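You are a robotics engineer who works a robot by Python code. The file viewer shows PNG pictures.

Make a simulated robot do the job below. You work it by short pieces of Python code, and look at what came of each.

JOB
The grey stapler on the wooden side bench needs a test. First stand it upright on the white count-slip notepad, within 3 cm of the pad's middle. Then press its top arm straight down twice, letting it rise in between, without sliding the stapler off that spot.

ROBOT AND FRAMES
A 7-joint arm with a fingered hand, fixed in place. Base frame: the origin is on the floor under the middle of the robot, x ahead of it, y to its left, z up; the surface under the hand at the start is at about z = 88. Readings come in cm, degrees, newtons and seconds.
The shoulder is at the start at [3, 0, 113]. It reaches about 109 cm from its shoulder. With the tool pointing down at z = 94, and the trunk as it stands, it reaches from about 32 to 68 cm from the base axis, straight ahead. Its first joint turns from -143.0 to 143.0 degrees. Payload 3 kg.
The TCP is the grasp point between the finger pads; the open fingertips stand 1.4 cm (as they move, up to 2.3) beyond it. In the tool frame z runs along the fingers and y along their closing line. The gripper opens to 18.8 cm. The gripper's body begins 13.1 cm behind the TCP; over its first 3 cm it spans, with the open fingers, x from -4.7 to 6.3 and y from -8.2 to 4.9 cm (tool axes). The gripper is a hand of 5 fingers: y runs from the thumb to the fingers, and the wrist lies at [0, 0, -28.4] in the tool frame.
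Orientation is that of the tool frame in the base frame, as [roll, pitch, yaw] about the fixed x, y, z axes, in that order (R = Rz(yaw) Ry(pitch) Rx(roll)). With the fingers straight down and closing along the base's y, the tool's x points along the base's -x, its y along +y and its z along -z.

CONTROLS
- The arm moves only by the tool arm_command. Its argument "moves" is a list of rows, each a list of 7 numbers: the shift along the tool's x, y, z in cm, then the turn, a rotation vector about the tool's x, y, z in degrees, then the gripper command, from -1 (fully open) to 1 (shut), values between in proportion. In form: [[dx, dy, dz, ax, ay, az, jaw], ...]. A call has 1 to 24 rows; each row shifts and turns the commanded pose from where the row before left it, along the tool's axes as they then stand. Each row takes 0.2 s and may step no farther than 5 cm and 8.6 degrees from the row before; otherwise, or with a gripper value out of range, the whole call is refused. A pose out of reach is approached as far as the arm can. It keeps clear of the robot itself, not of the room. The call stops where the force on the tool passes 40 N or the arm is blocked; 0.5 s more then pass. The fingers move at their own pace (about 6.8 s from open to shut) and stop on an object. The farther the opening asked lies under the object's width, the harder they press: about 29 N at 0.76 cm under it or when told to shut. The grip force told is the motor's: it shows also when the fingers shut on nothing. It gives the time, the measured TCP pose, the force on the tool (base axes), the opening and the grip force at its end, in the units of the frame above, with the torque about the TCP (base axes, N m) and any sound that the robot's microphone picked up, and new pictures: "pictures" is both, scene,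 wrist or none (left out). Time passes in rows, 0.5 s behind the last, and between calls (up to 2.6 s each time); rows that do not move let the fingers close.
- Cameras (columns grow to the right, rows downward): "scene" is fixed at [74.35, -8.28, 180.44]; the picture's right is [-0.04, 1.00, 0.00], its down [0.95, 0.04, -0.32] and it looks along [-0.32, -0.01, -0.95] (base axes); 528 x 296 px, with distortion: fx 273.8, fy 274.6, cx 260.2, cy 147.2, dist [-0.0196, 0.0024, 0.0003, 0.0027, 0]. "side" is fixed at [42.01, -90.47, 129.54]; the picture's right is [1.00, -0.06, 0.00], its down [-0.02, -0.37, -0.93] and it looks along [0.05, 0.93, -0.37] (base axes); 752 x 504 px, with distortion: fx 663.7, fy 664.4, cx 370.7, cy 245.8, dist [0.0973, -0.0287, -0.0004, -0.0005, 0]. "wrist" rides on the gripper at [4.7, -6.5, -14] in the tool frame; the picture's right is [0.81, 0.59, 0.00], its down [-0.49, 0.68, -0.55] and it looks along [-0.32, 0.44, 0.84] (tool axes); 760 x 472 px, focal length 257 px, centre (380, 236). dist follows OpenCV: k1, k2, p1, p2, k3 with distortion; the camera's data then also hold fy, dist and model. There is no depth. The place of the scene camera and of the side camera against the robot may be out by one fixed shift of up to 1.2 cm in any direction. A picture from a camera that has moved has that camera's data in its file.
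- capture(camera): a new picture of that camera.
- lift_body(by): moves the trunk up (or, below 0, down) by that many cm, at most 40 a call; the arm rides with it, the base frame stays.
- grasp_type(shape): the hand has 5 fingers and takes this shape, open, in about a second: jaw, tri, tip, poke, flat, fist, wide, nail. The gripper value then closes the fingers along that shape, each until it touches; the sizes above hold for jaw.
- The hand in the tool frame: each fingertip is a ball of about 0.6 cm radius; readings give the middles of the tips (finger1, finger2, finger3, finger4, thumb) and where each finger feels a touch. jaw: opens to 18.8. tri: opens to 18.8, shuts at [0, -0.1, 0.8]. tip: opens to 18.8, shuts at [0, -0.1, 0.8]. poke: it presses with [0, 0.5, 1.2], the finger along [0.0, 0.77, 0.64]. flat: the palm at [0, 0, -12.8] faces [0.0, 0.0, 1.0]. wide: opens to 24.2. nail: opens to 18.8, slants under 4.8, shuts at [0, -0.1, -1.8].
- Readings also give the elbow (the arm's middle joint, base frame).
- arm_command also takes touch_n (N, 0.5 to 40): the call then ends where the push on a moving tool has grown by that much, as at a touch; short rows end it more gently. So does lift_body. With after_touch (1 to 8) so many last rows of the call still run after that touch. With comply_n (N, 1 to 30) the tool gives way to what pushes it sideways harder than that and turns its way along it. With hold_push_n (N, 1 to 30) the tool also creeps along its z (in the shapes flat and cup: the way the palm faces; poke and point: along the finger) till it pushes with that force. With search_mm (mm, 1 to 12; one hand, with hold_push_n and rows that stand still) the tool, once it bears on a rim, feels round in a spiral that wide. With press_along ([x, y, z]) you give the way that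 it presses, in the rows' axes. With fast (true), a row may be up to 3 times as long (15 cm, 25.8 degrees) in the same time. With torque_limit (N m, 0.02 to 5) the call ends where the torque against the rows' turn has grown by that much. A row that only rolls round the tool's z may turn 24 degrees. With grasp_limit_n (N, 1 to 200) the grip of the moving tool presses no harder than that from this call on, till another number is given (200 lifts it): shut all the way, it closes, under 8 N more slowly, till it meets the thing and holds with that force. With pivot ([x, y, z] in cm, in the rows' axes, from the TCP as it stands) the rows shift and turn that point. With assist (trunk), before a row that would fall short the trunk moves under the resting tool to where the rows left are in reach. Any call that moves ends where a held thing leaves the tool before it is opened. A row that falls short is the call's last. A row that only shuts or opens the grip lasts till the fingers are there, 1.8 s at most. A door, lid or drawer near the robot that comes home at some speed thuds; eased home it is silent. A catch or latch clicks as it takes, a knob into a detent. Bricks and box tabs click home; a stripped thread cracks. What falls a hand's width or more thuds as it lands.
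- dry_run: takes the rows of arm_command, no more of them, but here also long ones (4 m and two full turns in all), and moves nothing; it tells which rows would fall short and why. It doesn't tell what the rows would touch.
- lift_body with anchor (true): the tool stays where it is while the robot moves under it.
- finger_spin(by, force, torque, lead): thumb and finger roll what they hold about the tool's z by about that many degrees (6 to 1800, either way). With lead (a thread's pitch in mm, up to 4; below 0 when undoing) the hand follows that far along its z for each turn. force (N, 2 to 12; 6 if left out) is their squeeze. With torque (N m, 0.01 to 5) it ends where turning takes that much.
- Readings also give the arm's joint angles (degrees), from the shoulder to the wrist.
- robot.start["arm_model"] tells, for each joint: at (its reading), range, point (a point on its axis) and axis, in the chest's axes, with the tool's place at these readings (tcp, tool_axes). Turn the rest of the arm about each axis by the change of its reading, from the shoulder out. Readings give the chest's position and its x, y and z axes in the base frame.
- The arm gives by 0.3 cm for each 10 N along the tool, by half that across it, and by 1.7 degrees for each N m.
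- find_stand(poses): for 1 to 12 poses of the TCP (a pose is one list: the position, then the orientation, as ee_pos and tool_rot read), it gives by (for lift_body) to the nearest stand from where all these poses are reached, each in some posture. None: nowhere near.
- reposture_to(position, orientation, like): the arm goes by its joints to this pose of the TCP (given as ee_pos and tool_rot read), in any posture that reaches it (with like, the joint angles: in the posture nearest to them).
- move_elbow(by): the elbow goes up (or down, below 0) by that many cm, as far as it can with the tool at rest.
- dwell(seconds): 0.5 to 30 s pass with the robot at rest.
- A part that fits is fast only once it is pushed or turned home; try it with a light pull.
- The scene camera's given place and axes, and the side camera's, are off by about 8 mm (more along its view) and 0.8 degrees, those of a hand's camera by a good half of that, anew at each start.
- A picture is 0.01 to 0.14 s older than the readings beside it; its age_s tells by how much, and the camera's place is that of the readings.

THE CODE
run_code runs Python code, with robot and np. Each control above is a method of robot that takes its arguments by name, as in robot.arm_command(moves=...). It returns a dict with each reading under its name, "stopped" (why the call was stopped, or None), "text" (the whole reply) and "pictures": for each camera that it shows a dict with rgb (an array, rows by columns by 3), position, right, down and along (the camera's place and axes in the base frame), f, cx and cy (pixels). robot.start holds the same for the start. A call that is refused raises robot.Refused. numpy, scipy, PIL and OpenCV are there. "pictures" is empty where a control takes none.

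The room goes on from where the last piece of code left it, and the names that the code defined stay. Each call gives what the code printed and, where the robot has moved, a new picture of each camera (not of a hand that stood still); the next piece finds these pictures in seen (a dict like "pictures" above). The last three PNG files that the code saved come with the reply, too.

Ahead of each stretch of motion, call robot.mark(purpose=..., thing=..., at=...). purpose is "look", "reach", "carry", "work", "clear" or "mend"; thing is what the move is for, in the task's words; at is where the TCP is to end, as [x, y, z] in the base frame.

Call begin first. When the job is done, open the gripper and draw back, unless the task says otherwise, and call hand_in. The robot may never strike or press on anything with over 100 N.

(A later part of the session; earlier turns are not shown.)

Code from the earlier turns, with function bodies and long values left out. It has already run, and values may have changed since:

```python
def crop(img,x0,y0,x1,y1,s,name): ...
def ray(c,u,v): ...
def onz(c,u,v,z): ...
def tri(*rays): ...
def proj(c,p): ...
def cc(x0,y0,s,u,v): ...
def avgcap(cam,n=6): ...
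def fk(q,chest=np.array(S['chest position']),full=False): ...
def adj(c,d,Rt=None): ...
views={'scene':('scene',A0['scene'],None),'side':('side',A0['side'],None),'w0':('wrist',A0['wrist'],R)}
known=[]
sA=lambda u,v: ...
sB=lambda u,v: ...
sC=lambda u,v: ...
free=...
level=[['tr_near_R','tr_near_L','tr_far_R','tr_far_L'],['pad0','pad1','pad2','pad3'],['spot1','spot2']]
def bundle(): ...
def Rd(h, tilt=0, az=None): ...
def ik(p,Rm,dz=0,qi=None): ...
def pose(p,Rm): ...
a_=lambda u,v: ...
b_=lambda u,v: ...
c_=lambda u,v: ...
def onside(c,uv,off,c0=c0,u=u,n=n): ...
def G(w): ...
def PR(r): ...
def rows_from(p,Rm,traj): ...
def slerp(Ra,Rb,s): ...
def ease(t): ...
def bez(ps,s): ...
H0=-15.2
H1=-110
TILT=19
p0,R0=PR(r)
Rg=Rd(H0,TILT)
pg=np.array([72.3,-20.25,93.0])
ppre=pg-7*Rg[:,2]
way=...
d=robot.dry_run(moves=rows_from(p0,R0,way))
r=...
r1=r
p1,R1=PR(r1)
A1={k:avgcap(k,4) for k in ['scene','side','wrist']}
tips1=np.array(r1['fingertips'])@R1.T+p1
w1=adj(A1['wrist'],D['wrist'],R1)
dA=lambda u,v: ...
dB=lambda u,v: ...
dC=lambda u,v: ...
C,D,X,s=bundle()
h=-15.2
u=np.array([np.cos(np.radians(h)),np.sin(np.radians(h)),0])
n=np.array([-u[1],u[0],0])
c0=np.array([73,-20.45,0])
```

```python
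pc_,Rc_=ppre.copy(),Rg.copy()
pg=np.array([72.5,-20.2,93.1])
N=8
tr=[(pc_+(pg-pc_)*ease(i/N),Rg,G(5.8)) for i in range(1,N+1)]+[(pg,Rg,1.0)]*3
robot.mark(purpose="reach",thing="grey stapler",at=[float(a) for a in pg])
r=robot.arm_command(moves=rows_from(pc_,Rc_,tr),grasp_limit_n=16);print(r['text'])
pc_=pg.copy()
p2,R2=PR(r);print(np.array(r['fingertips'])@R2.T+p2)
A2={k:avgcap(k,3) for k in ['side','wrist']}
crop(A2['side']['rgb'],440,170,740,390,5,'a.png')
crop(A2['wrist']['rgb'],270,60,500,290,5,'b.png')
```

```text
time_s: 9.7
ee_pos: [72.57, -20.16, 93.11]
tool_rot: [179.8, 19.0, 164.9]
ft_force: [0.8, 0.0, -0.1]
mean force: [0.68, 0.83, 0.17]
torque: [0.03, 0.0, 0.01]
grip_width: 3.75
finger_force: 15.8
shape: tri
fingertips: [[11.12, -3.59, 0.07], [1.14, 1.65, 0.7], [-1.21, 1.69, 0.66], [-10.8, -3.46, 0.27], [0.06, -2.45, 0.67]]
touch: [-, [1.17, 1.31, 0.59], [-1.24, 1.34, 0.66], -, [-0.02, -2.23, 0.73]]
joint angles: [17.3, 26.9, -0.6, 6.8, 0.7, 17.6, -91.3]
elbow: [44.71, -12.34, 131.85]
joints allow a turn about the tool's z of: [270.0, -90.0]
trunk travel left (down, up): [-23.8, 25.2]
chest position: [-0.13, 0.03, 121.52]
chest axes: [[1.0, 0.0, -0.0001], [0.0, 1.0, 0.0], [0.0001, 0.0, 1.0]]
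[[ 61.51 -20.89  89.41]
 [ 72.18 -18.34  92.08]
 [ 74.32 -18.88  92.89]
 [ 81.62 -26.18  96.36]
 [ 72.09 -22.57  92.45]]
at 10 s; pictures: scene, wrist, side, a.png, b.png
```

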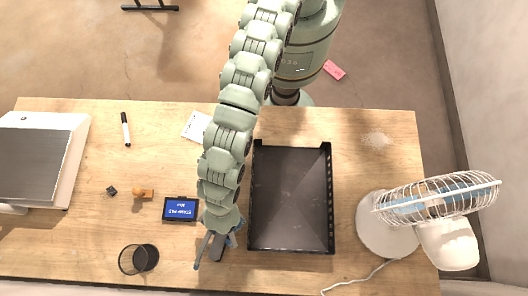

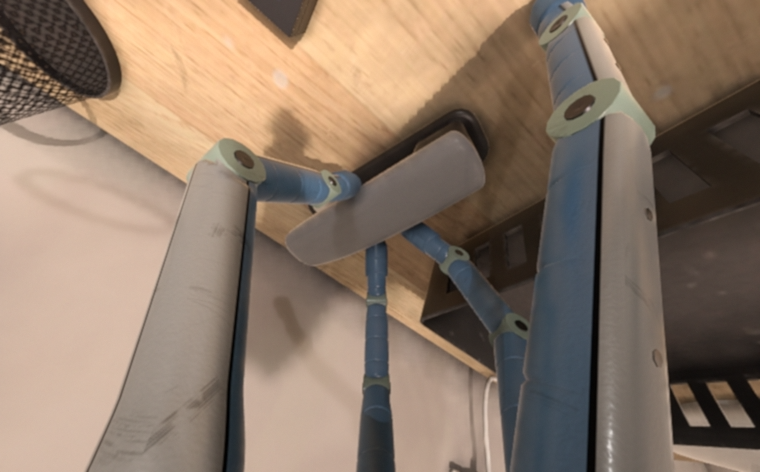

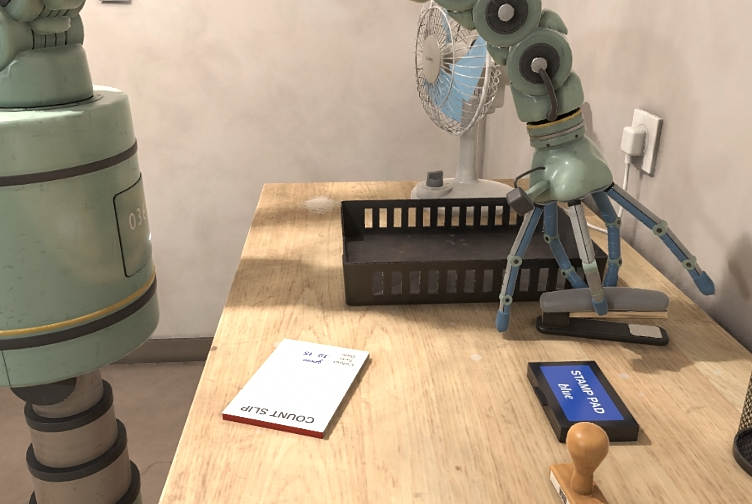

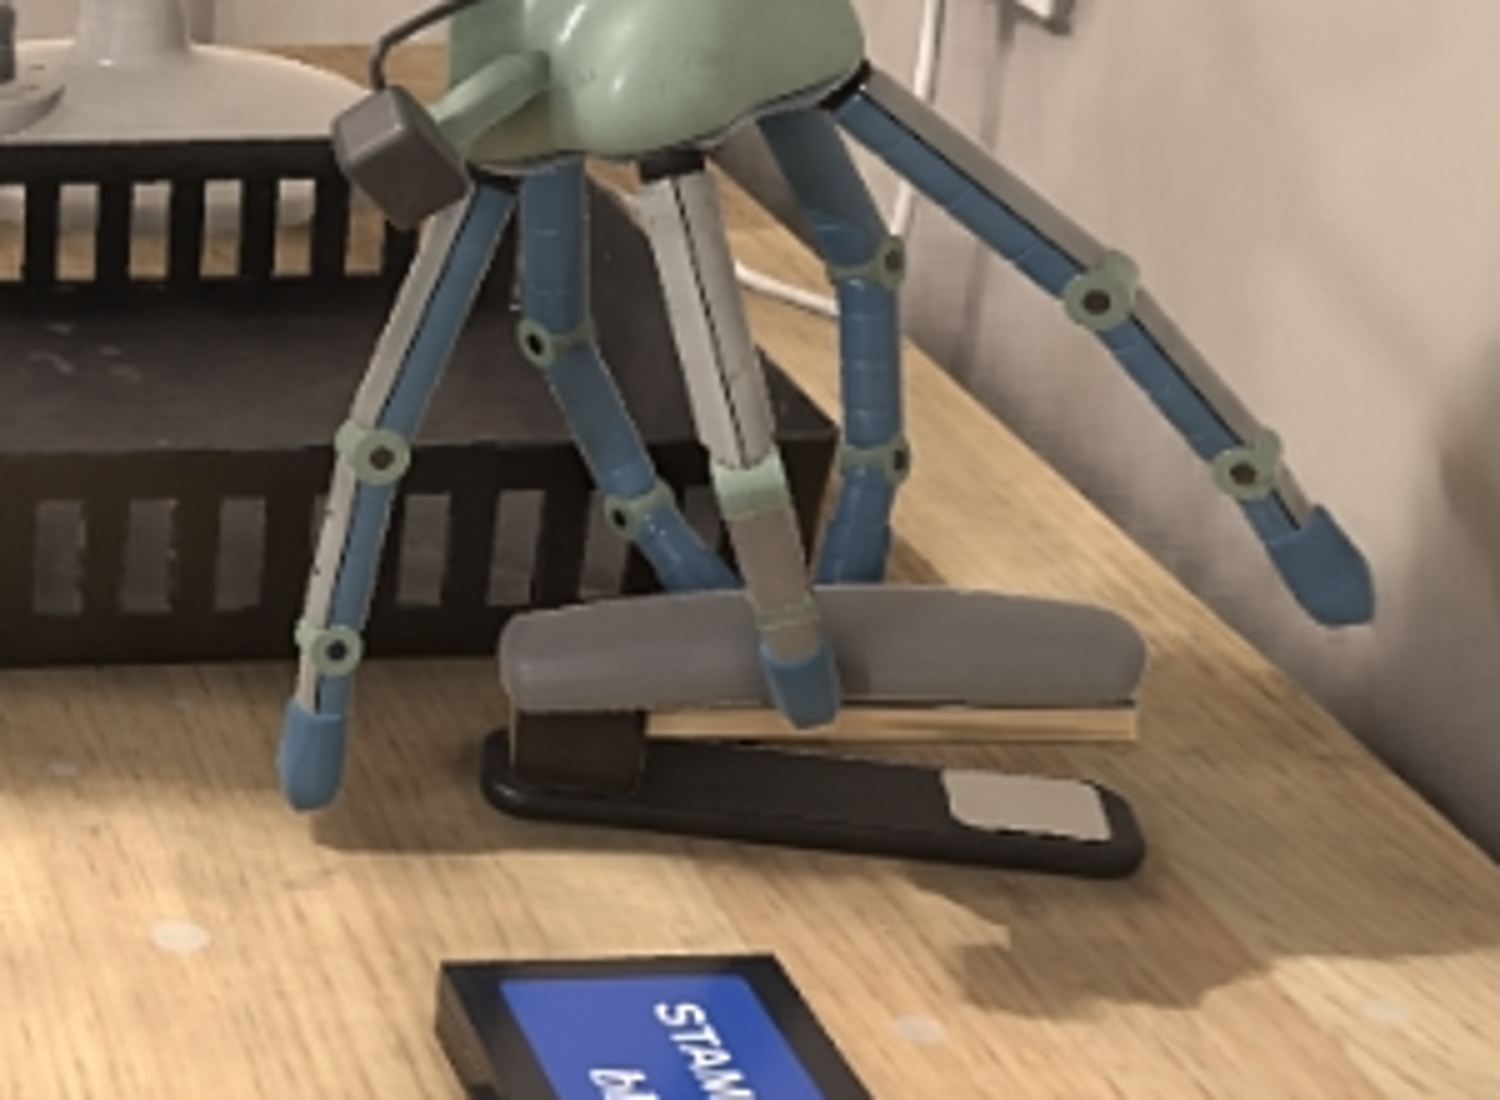

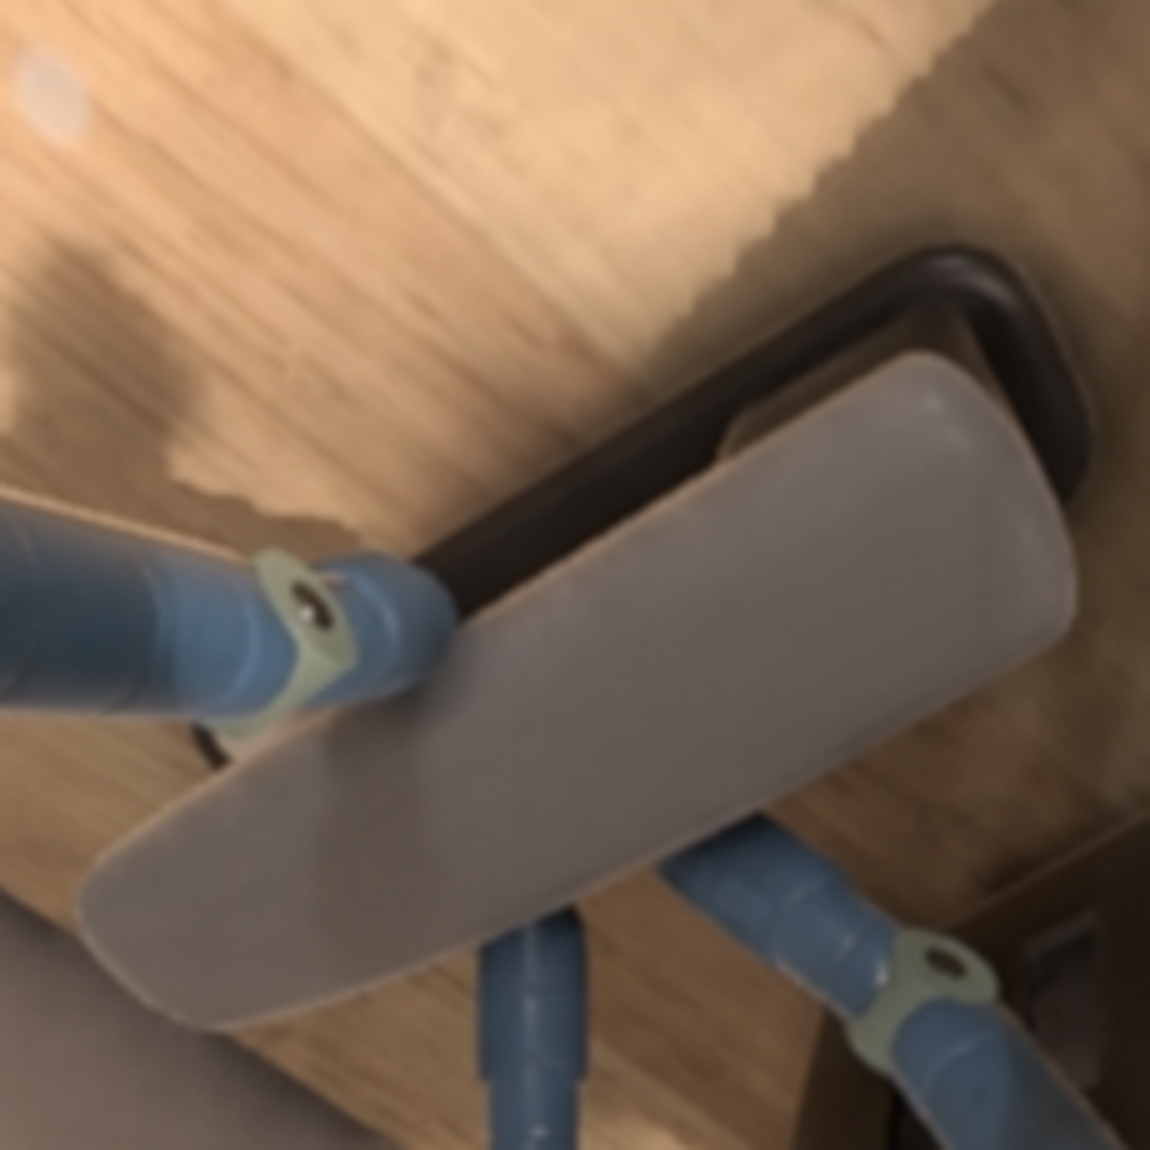

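```python
print(robot.capture(camera='wrist')['text'])
padc=np.mean([X['pad%d'%i] for i in range(4)],0)
dv=(X['pad0']+X['pad3']-X['pad1']-X['pad2'])/2;H1=float(np.degrees(np.arctan2(dv[1],dv[0])));print(padc,H1)
st_tool=R2.T@(np.array([73.1,-20.6,88.05])-p2)
Rp=Rd(H1,TILT);pp=padc-Rp@st_tool;print(pp)
robot.mark(purpose="carry",thing="grey stapler",at=[float(a) for a in pp])
pl=pg+[-.6,.1,4.0];N=6
tr=[(bez([pg,pg+[0,0,2.5],pl],ease(i/N)),Rg,1.0) for i in range(1,N+1)]
r=robot.arm_command(moves=rows_from(pc_,Rc_,tr));print(r['text']);pc_=pl.copy()
A3={k:avgcap(k,3) for k in ['side','wrist']}
crop(A3['side']['rgb'],440,170,740,390,5,'a.png')
crop(A3['wrist']['rgb'],270,60,500,290,5,'b.png')
```

```text
taken
[ 37.77 -29.8   88.87] -110.00454265374115
[ 38.27 -29.32  93.93]
time_s: 11.5
ee_pos: [71.87, -20.16, 97.07]
tool_rot: [179.8, 19.0, 164.9]
ft_force: [0.3, -0.1, -2.1]
torque: [0.03, 0.01, 0.0]
grip_width: 3.7
finger_force: 15.7
shape: tri
fingertips: [[10.14, -3.43, 0.52], [1.14, 1.65, 0.7], [-1.21, 1.69, 0.66], [-10.3, -3.39, 0.45], [0.06, -2.45, 0.67]]
touch: [-, [1.18, 1.32, 0.71], [-1.2, 1.32, 0.65], -, [-0.08, -2.21, 0.65]]
joint angles: [17.5, 24.8, -0.7, 8.0, 0.9, 18.1, -91.5]
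elbow: [43.96, -12.38, 135.64]
joints allow a turn about the tool's z of: [270.0, -90.0]
trunk travel left (down, up): [-23.8, 25.2]
chest position: [-0.14, 0.02, 121.52]
chest axes: [[1.0, 0.0, 0.0], [0.0, 1.0, 0.0], [0.0, 0.0, 1.0]]
at 11 s; pictures: scene, wrist, side, a.png, b.png
```

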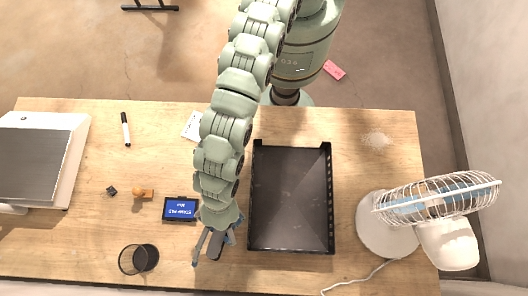

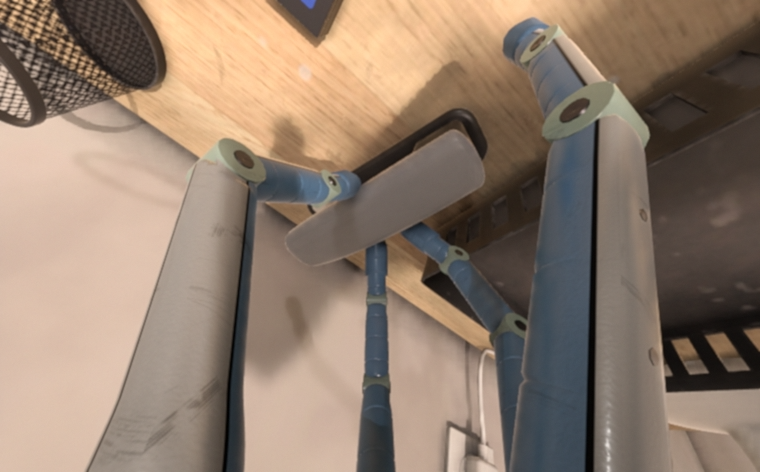

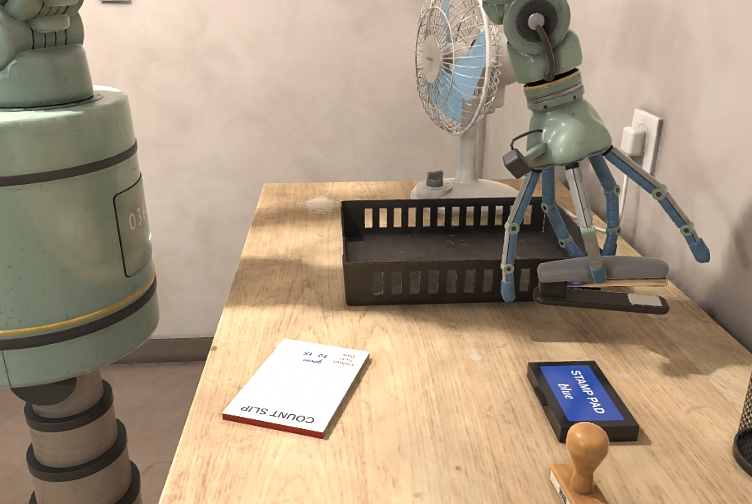

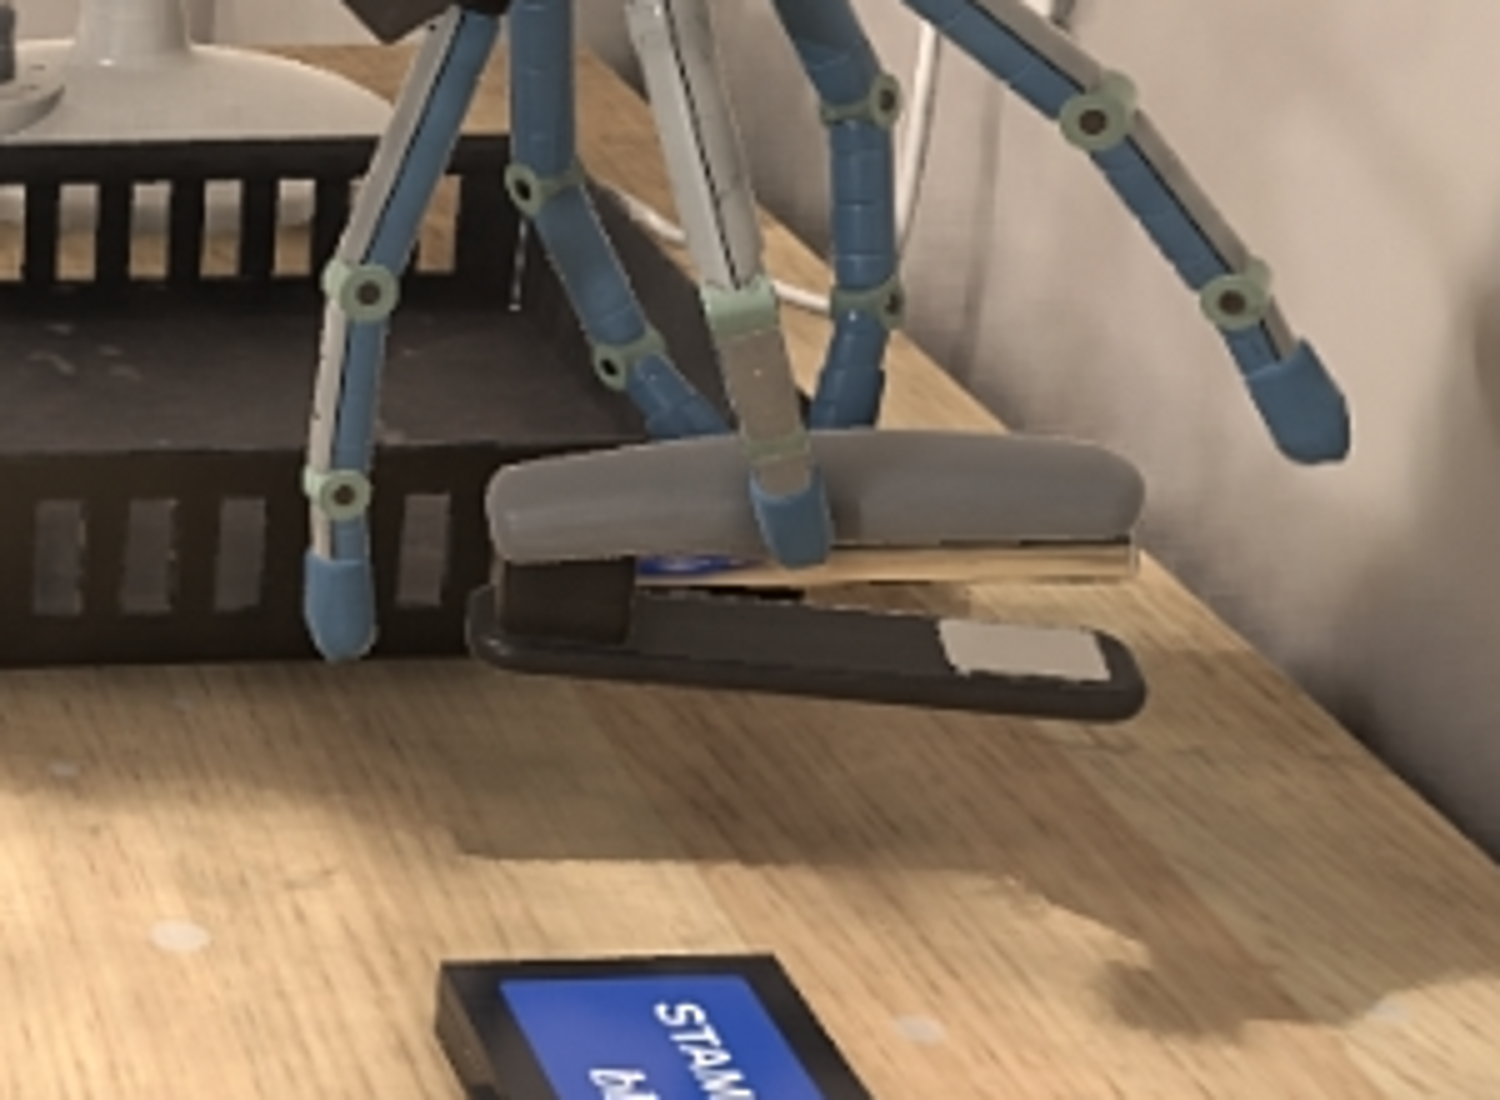

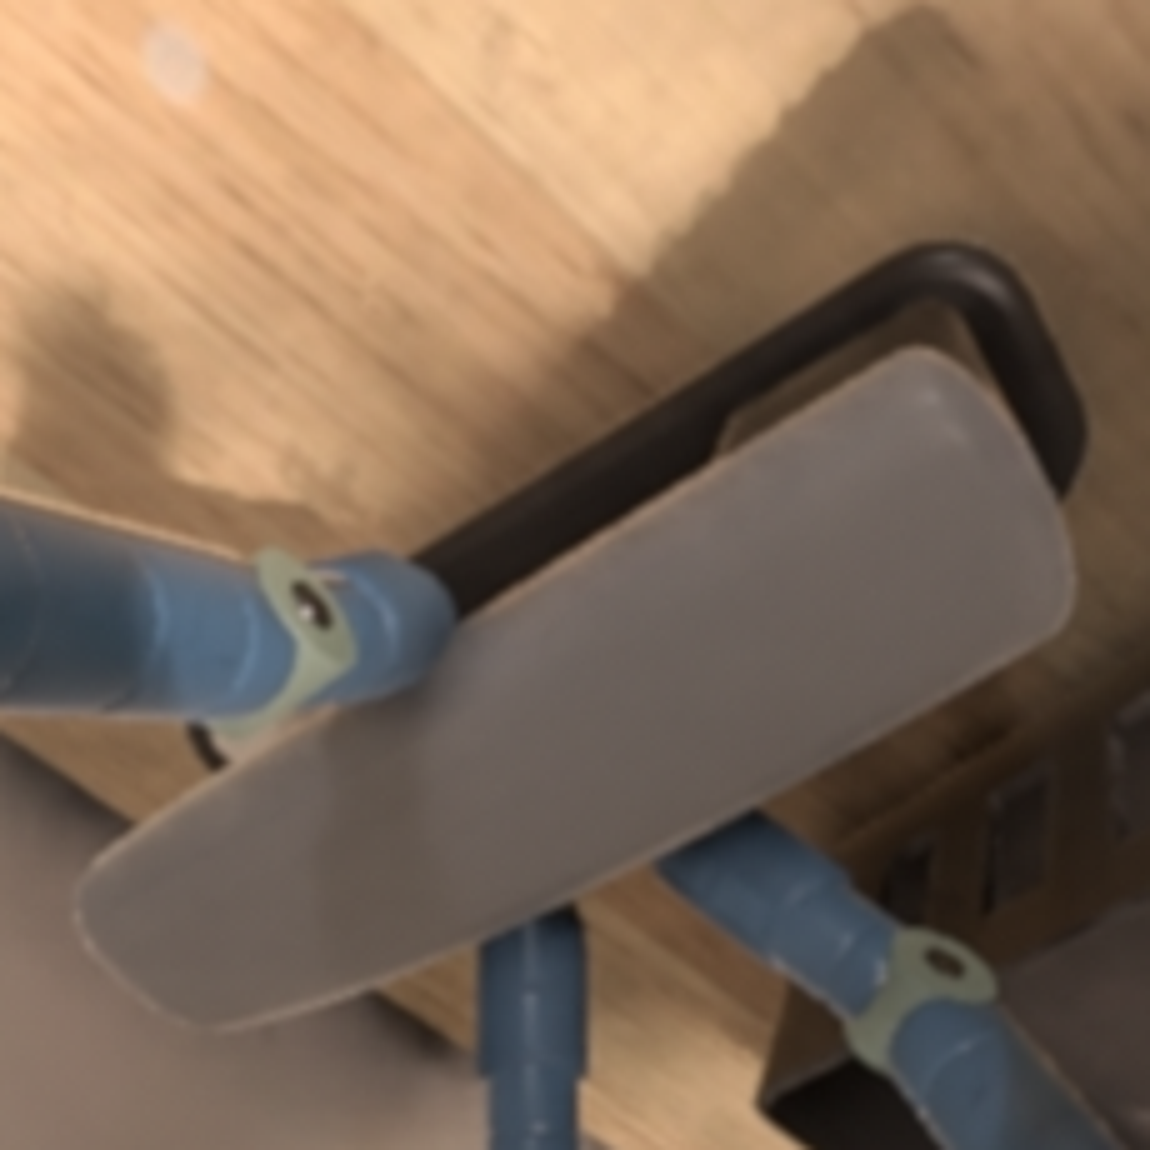

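```python
pa=pp+[0,0,1.2];N=22
tr=[]
for i in range(1,N+1):
    s_=ease(i/N)
    tr.append((bez([pl,pl+[-7,-4,4],pa+[2,0,7],pa],s_),Rd(H0+(H1-H0)*ease(i/(N-2)),TILT),1.0))
f1=np.array([t[0]+t[1]@np.array([10.14,-3.43,.52]) for t in tr])
rear=np.array([t[0]+t[1]@(R2.T@(np.array([66.5,-16.8,88.05])-p2)) for t in tr])
print(np.c_[f1,rear])
rw=rows_from(pc_,Rc_,tr);print(np.abs(np.array(rw)).max(0))
d=robot.dry_run(moves=rw);print(d['text'])
ok=d['text'].startswith('every row') and f1[:,1].max()<-15 and rear[:,1].max()<-15
if ok:
    r=robot.arm_command(moves=rw);print(r['text']);pc_,Rc_=pa.copy(),Rp.copy()
    A4={k:avgcap(k,3) for k in ['scene','side','wrist']}
    crop(A4['side']['rgb'],190,260,420,450,6,'a.png')
    crop(A4['wrist']['rgb'],220,20,560,320,4,'b.png')
```

```text
[[ 61.77 -20.89  93.38  65.75 -16.74  92.11]
 [ 61.37 -20.76  93.58  65.48 -16.74  92.31]
 [ 60.68 -20.55  93.89  65.01 -16.76  92.62]
 [ 59.71 -20.29  94.28  64.3  -16.82  93.01]
 [ 58.45 -19.99  94.72  63.31 -16.93  93.45]
 [ 56.9  -19.67  95.17  62.04 -17.1   93.9 ]
 [ 55.1  -19.35  95.6   60.49 -17.36  94.33]
 [ 53.1  -19.07  95.97  58.69 -17.72  94.7 ]
 [ 50.98 -18.83  96.25  56.69 -18.17  94.98]
 [ 48.82 -18.66  96.42  54.57 -18.71  95.15]
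 [ 46.72 -18.57  96.45  52.42 -19.32  95.17]
 [ 44.77 -18.55  96.32  50.34 -19.98  95.05]
 [ 43.05 -18.59  96.04  48.41 -20.66  94.77]
 [ 41.61 -18.69  95.61  46.71 -21.33  94.34]
 [ 40.48 -18.82  95.05  45.3  -21.95  93.78]
 [ 39.67 -18.96  94.4   44.2  -22.5   93.13]
 [ 39.14 -19.09  93.69  43.4  -22.94  92.42]
 [ 38.82 -19.19  92.99  42.87 -23.27  91.72]
 [ 38.62 -19.26  92.34  42.53 -23.47  91.07]
 [ 38.45 -19.29  91.81  42.3  -23.55  90.54]
 [ 38.31 -19.29  91.46  42.17 -23.56  90.19]
 [ 38.27 -19.3   91.34  42.13 -23.56  90.06]]
[1.15 3.01 0.84 2.31 0.   6.7  1.  ]
every row is in reach
fingertips at the last pose, as now bent (base frame): [[38.5, -19.3, 91.2], [40.2, -29.1, 94.0], [39.5, -31.2, 94.7], [31.7, -37.5, 97.9], [35.9, -28.7, 94.3]]
time_s: 16.4
ee_pos: [38.27, -29.28, 95.01]
tool_rot: [179.8, 19.1, 70.0]
ft_force: [-0.7, -0.2, -2.1]
torque: [0.02, -0.04, 0.0]
grip_width: 3.58
finger_force: 15.8
shape: tri
fingertips: [[10.14, -3.43, 0.52], [1.14, 1.65, 0.7], [-1.21, 1.69, 0.66], [-10.3, -3.27, 0.42], [0.06, -2.45, 0.67]]
touch: [-, [1.17, 1.26, 0.72], [-1.15, 1.39, 0.69], -, [0.04, -2.23, 0.74]]
joint angles: [34.5, 14.7, -13.0, 25.9, -1.5, 10.2, 5.3]
elbow: [35.12, -11.32, 142.48]
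joints allow a turn about the tool's z of: [190.0, -210.0]
trunk travel left (down, up): [-23.8, 25.2]
chest position: [-0.13, 0.02, 121.52]
chest axes: [[1.0, 0.0, 0.0], [0.0, 1.0, 0.0], [0.0, 0.0, 1.0]]
at 16 s; pictures: scene, wrist, side, a.png, b.png
```

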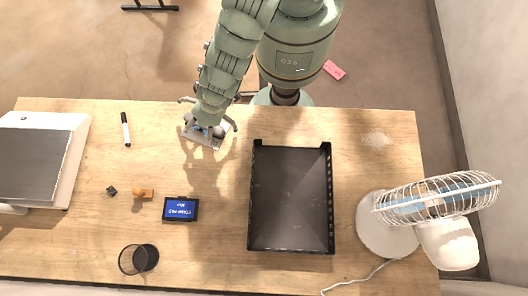

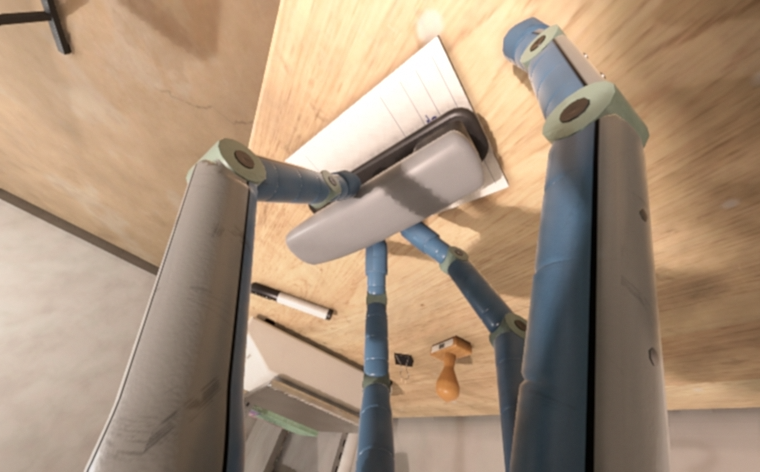

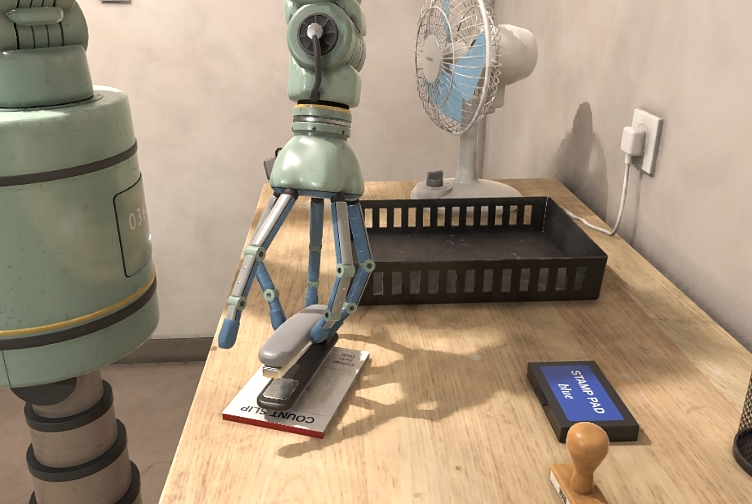

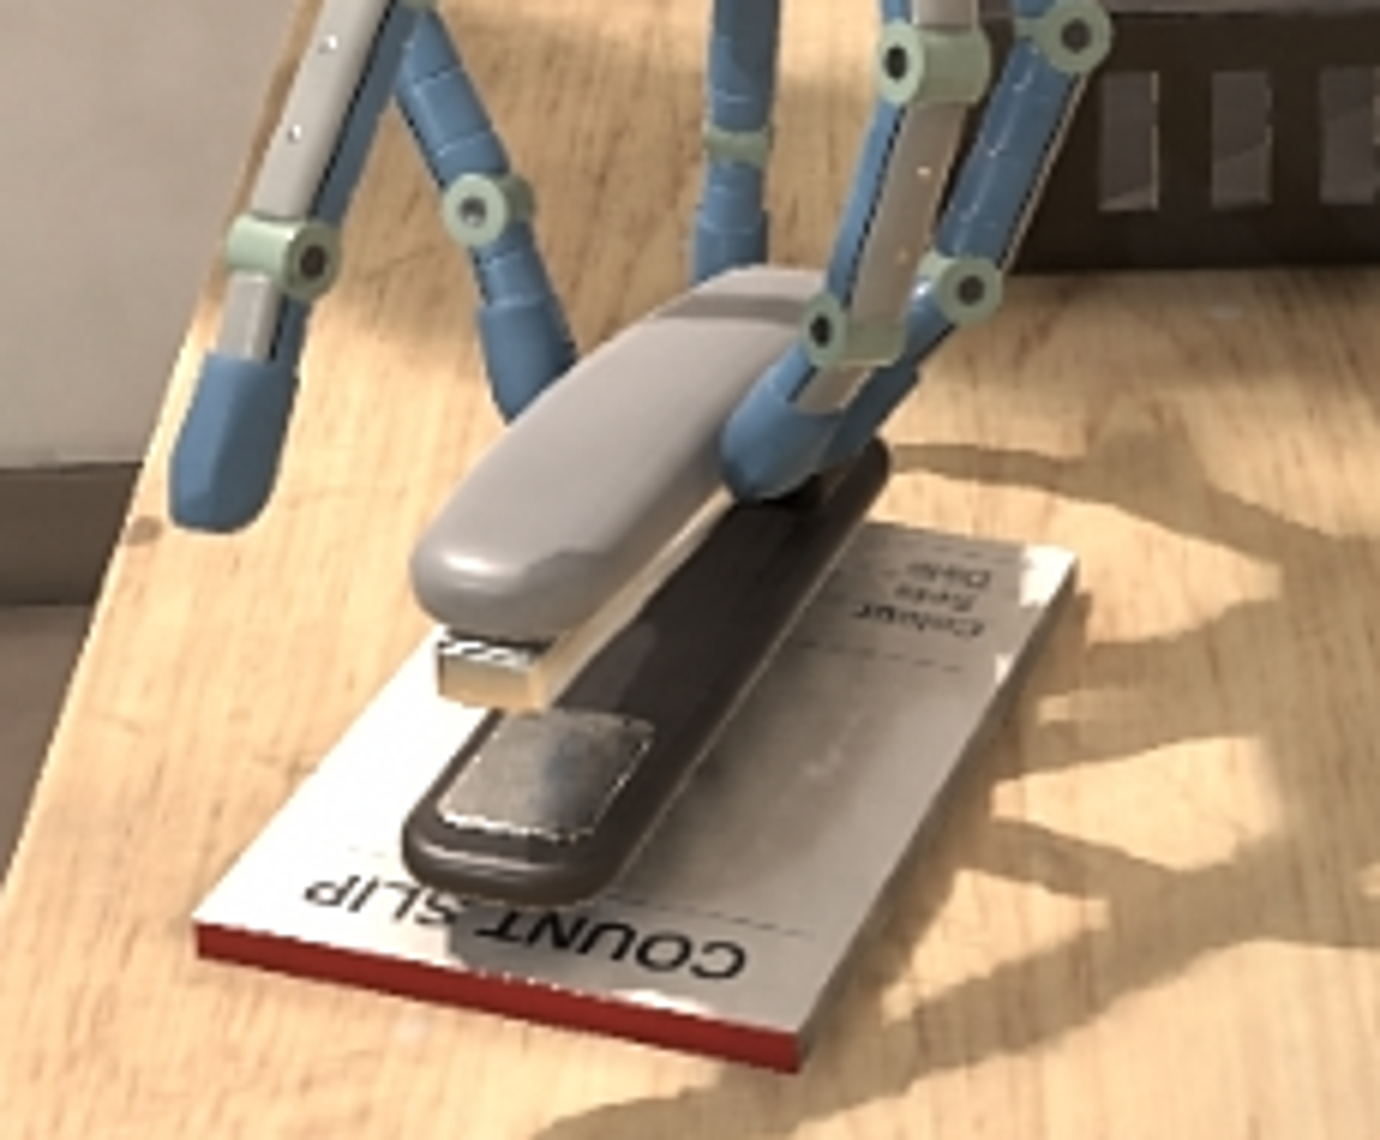

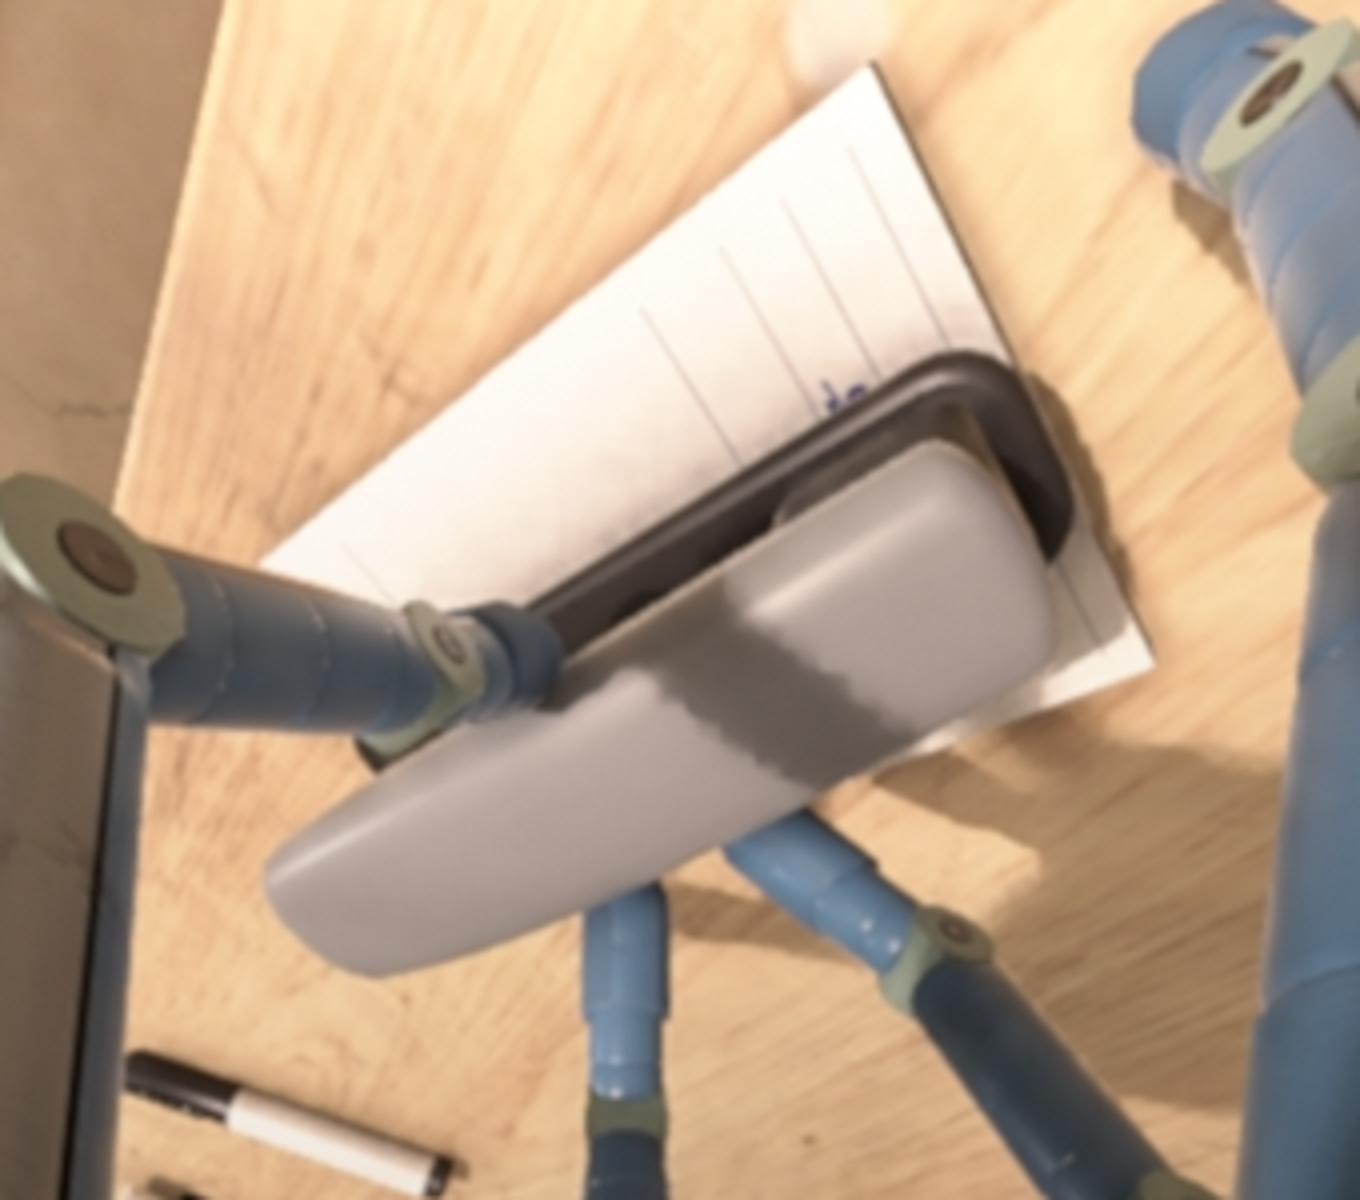

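```python
p4,R4=PR(r);w4=adj(A4['wrist'],D['wrist'],R4)
for nm,uv in [('pad0',(257,564)),('pad1',(872,61)),('pad2',(1153,666))]:
    uv=cc(220,20,4,*uv);print(nm,X[nm],onz(w4,*uv,88.87),tri(ray(w4,*uv),ray(C['side'],*free[nm]['side'])))
tr=[(pc_+[0,0,-z],Rp,1.0) for z in [.3,.6,.85,1.05,1.2,1.35,1.45]]
r=robot.arm_command(moves=rows_from(pc_,Rc_,tr),touch_n=2.5);print(r['text'])
A5={k:avgcap(k,3) for k in ['side','wrist']}
crop(A5['side']['rgb'],190,260,420,450,6,'a.png')
crop(A5['wrist']['rgb'],220,20,560,320,4,'b.png')
```

```text
pad0 [ 30.33 -35.01  88.91] [ 30.54 -34.95  88.87] (array([ 30.43, -34.98,  88.87]), array([0.1, 0.1]))
pad1 [ 35.41 -21.    88.86] [ 35.63 -21.24  88.87] (array([ 35.52, -21.24,  88.99]), array([0.11, 0.11]))
pad2 [ 45.19 -24.72  88.89] [ 45.44 -24.96  88.87] (array([ 45.25, -24.9 ,  89.06]), array([0.08, 0.08]))
time_s: 18.3
ee_pos: [38.39, -29.41, 93.82]
tool_rot: [179.8, 19.1, 70.0]
ft_force: [-0.4, 1.1, -1.1]
torque: [0.03, -0.03, -0.02]
grip_width: 3.65
finger_force: 16.3
shape: tri
fingertips: [[10.14, -3.43, 0.52], [1.14, 1.65, 0.7], [-1.21, 1.69, 0.66], [-10.3, -3.27, 0.42], [0.06, -2.45, 0.67]]
touch: [-, [1.18, 1.31, 0.78], [-1.29, 1.23, 0.8], -, [0.01, -2.21, 0.67]]
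joint angles: [35.0, 15.3, -13.5, 25.7, -1.4, 9.8, 6.0]
elbow: [35.31, -11.44, 141.71]
joints allow a turn about the tool's z of: [190.0, -210.0]
trunk travel left (down, up): [-23.8, 25.2]
chest position: [-0.13, 0.02, 121.52]
chest axes: [[1.0, 0.0, -0.0001], [0.0, 1.0, 0.0], [0.0001, 0.0, 1.0]]
stopped in row 7: the force on the tool changed by as much as was asked; the commanded pose now lies on the row's line, as far along as the tool got
at 18 s; pictures: scene, wrist, side, a.png, b.png
```

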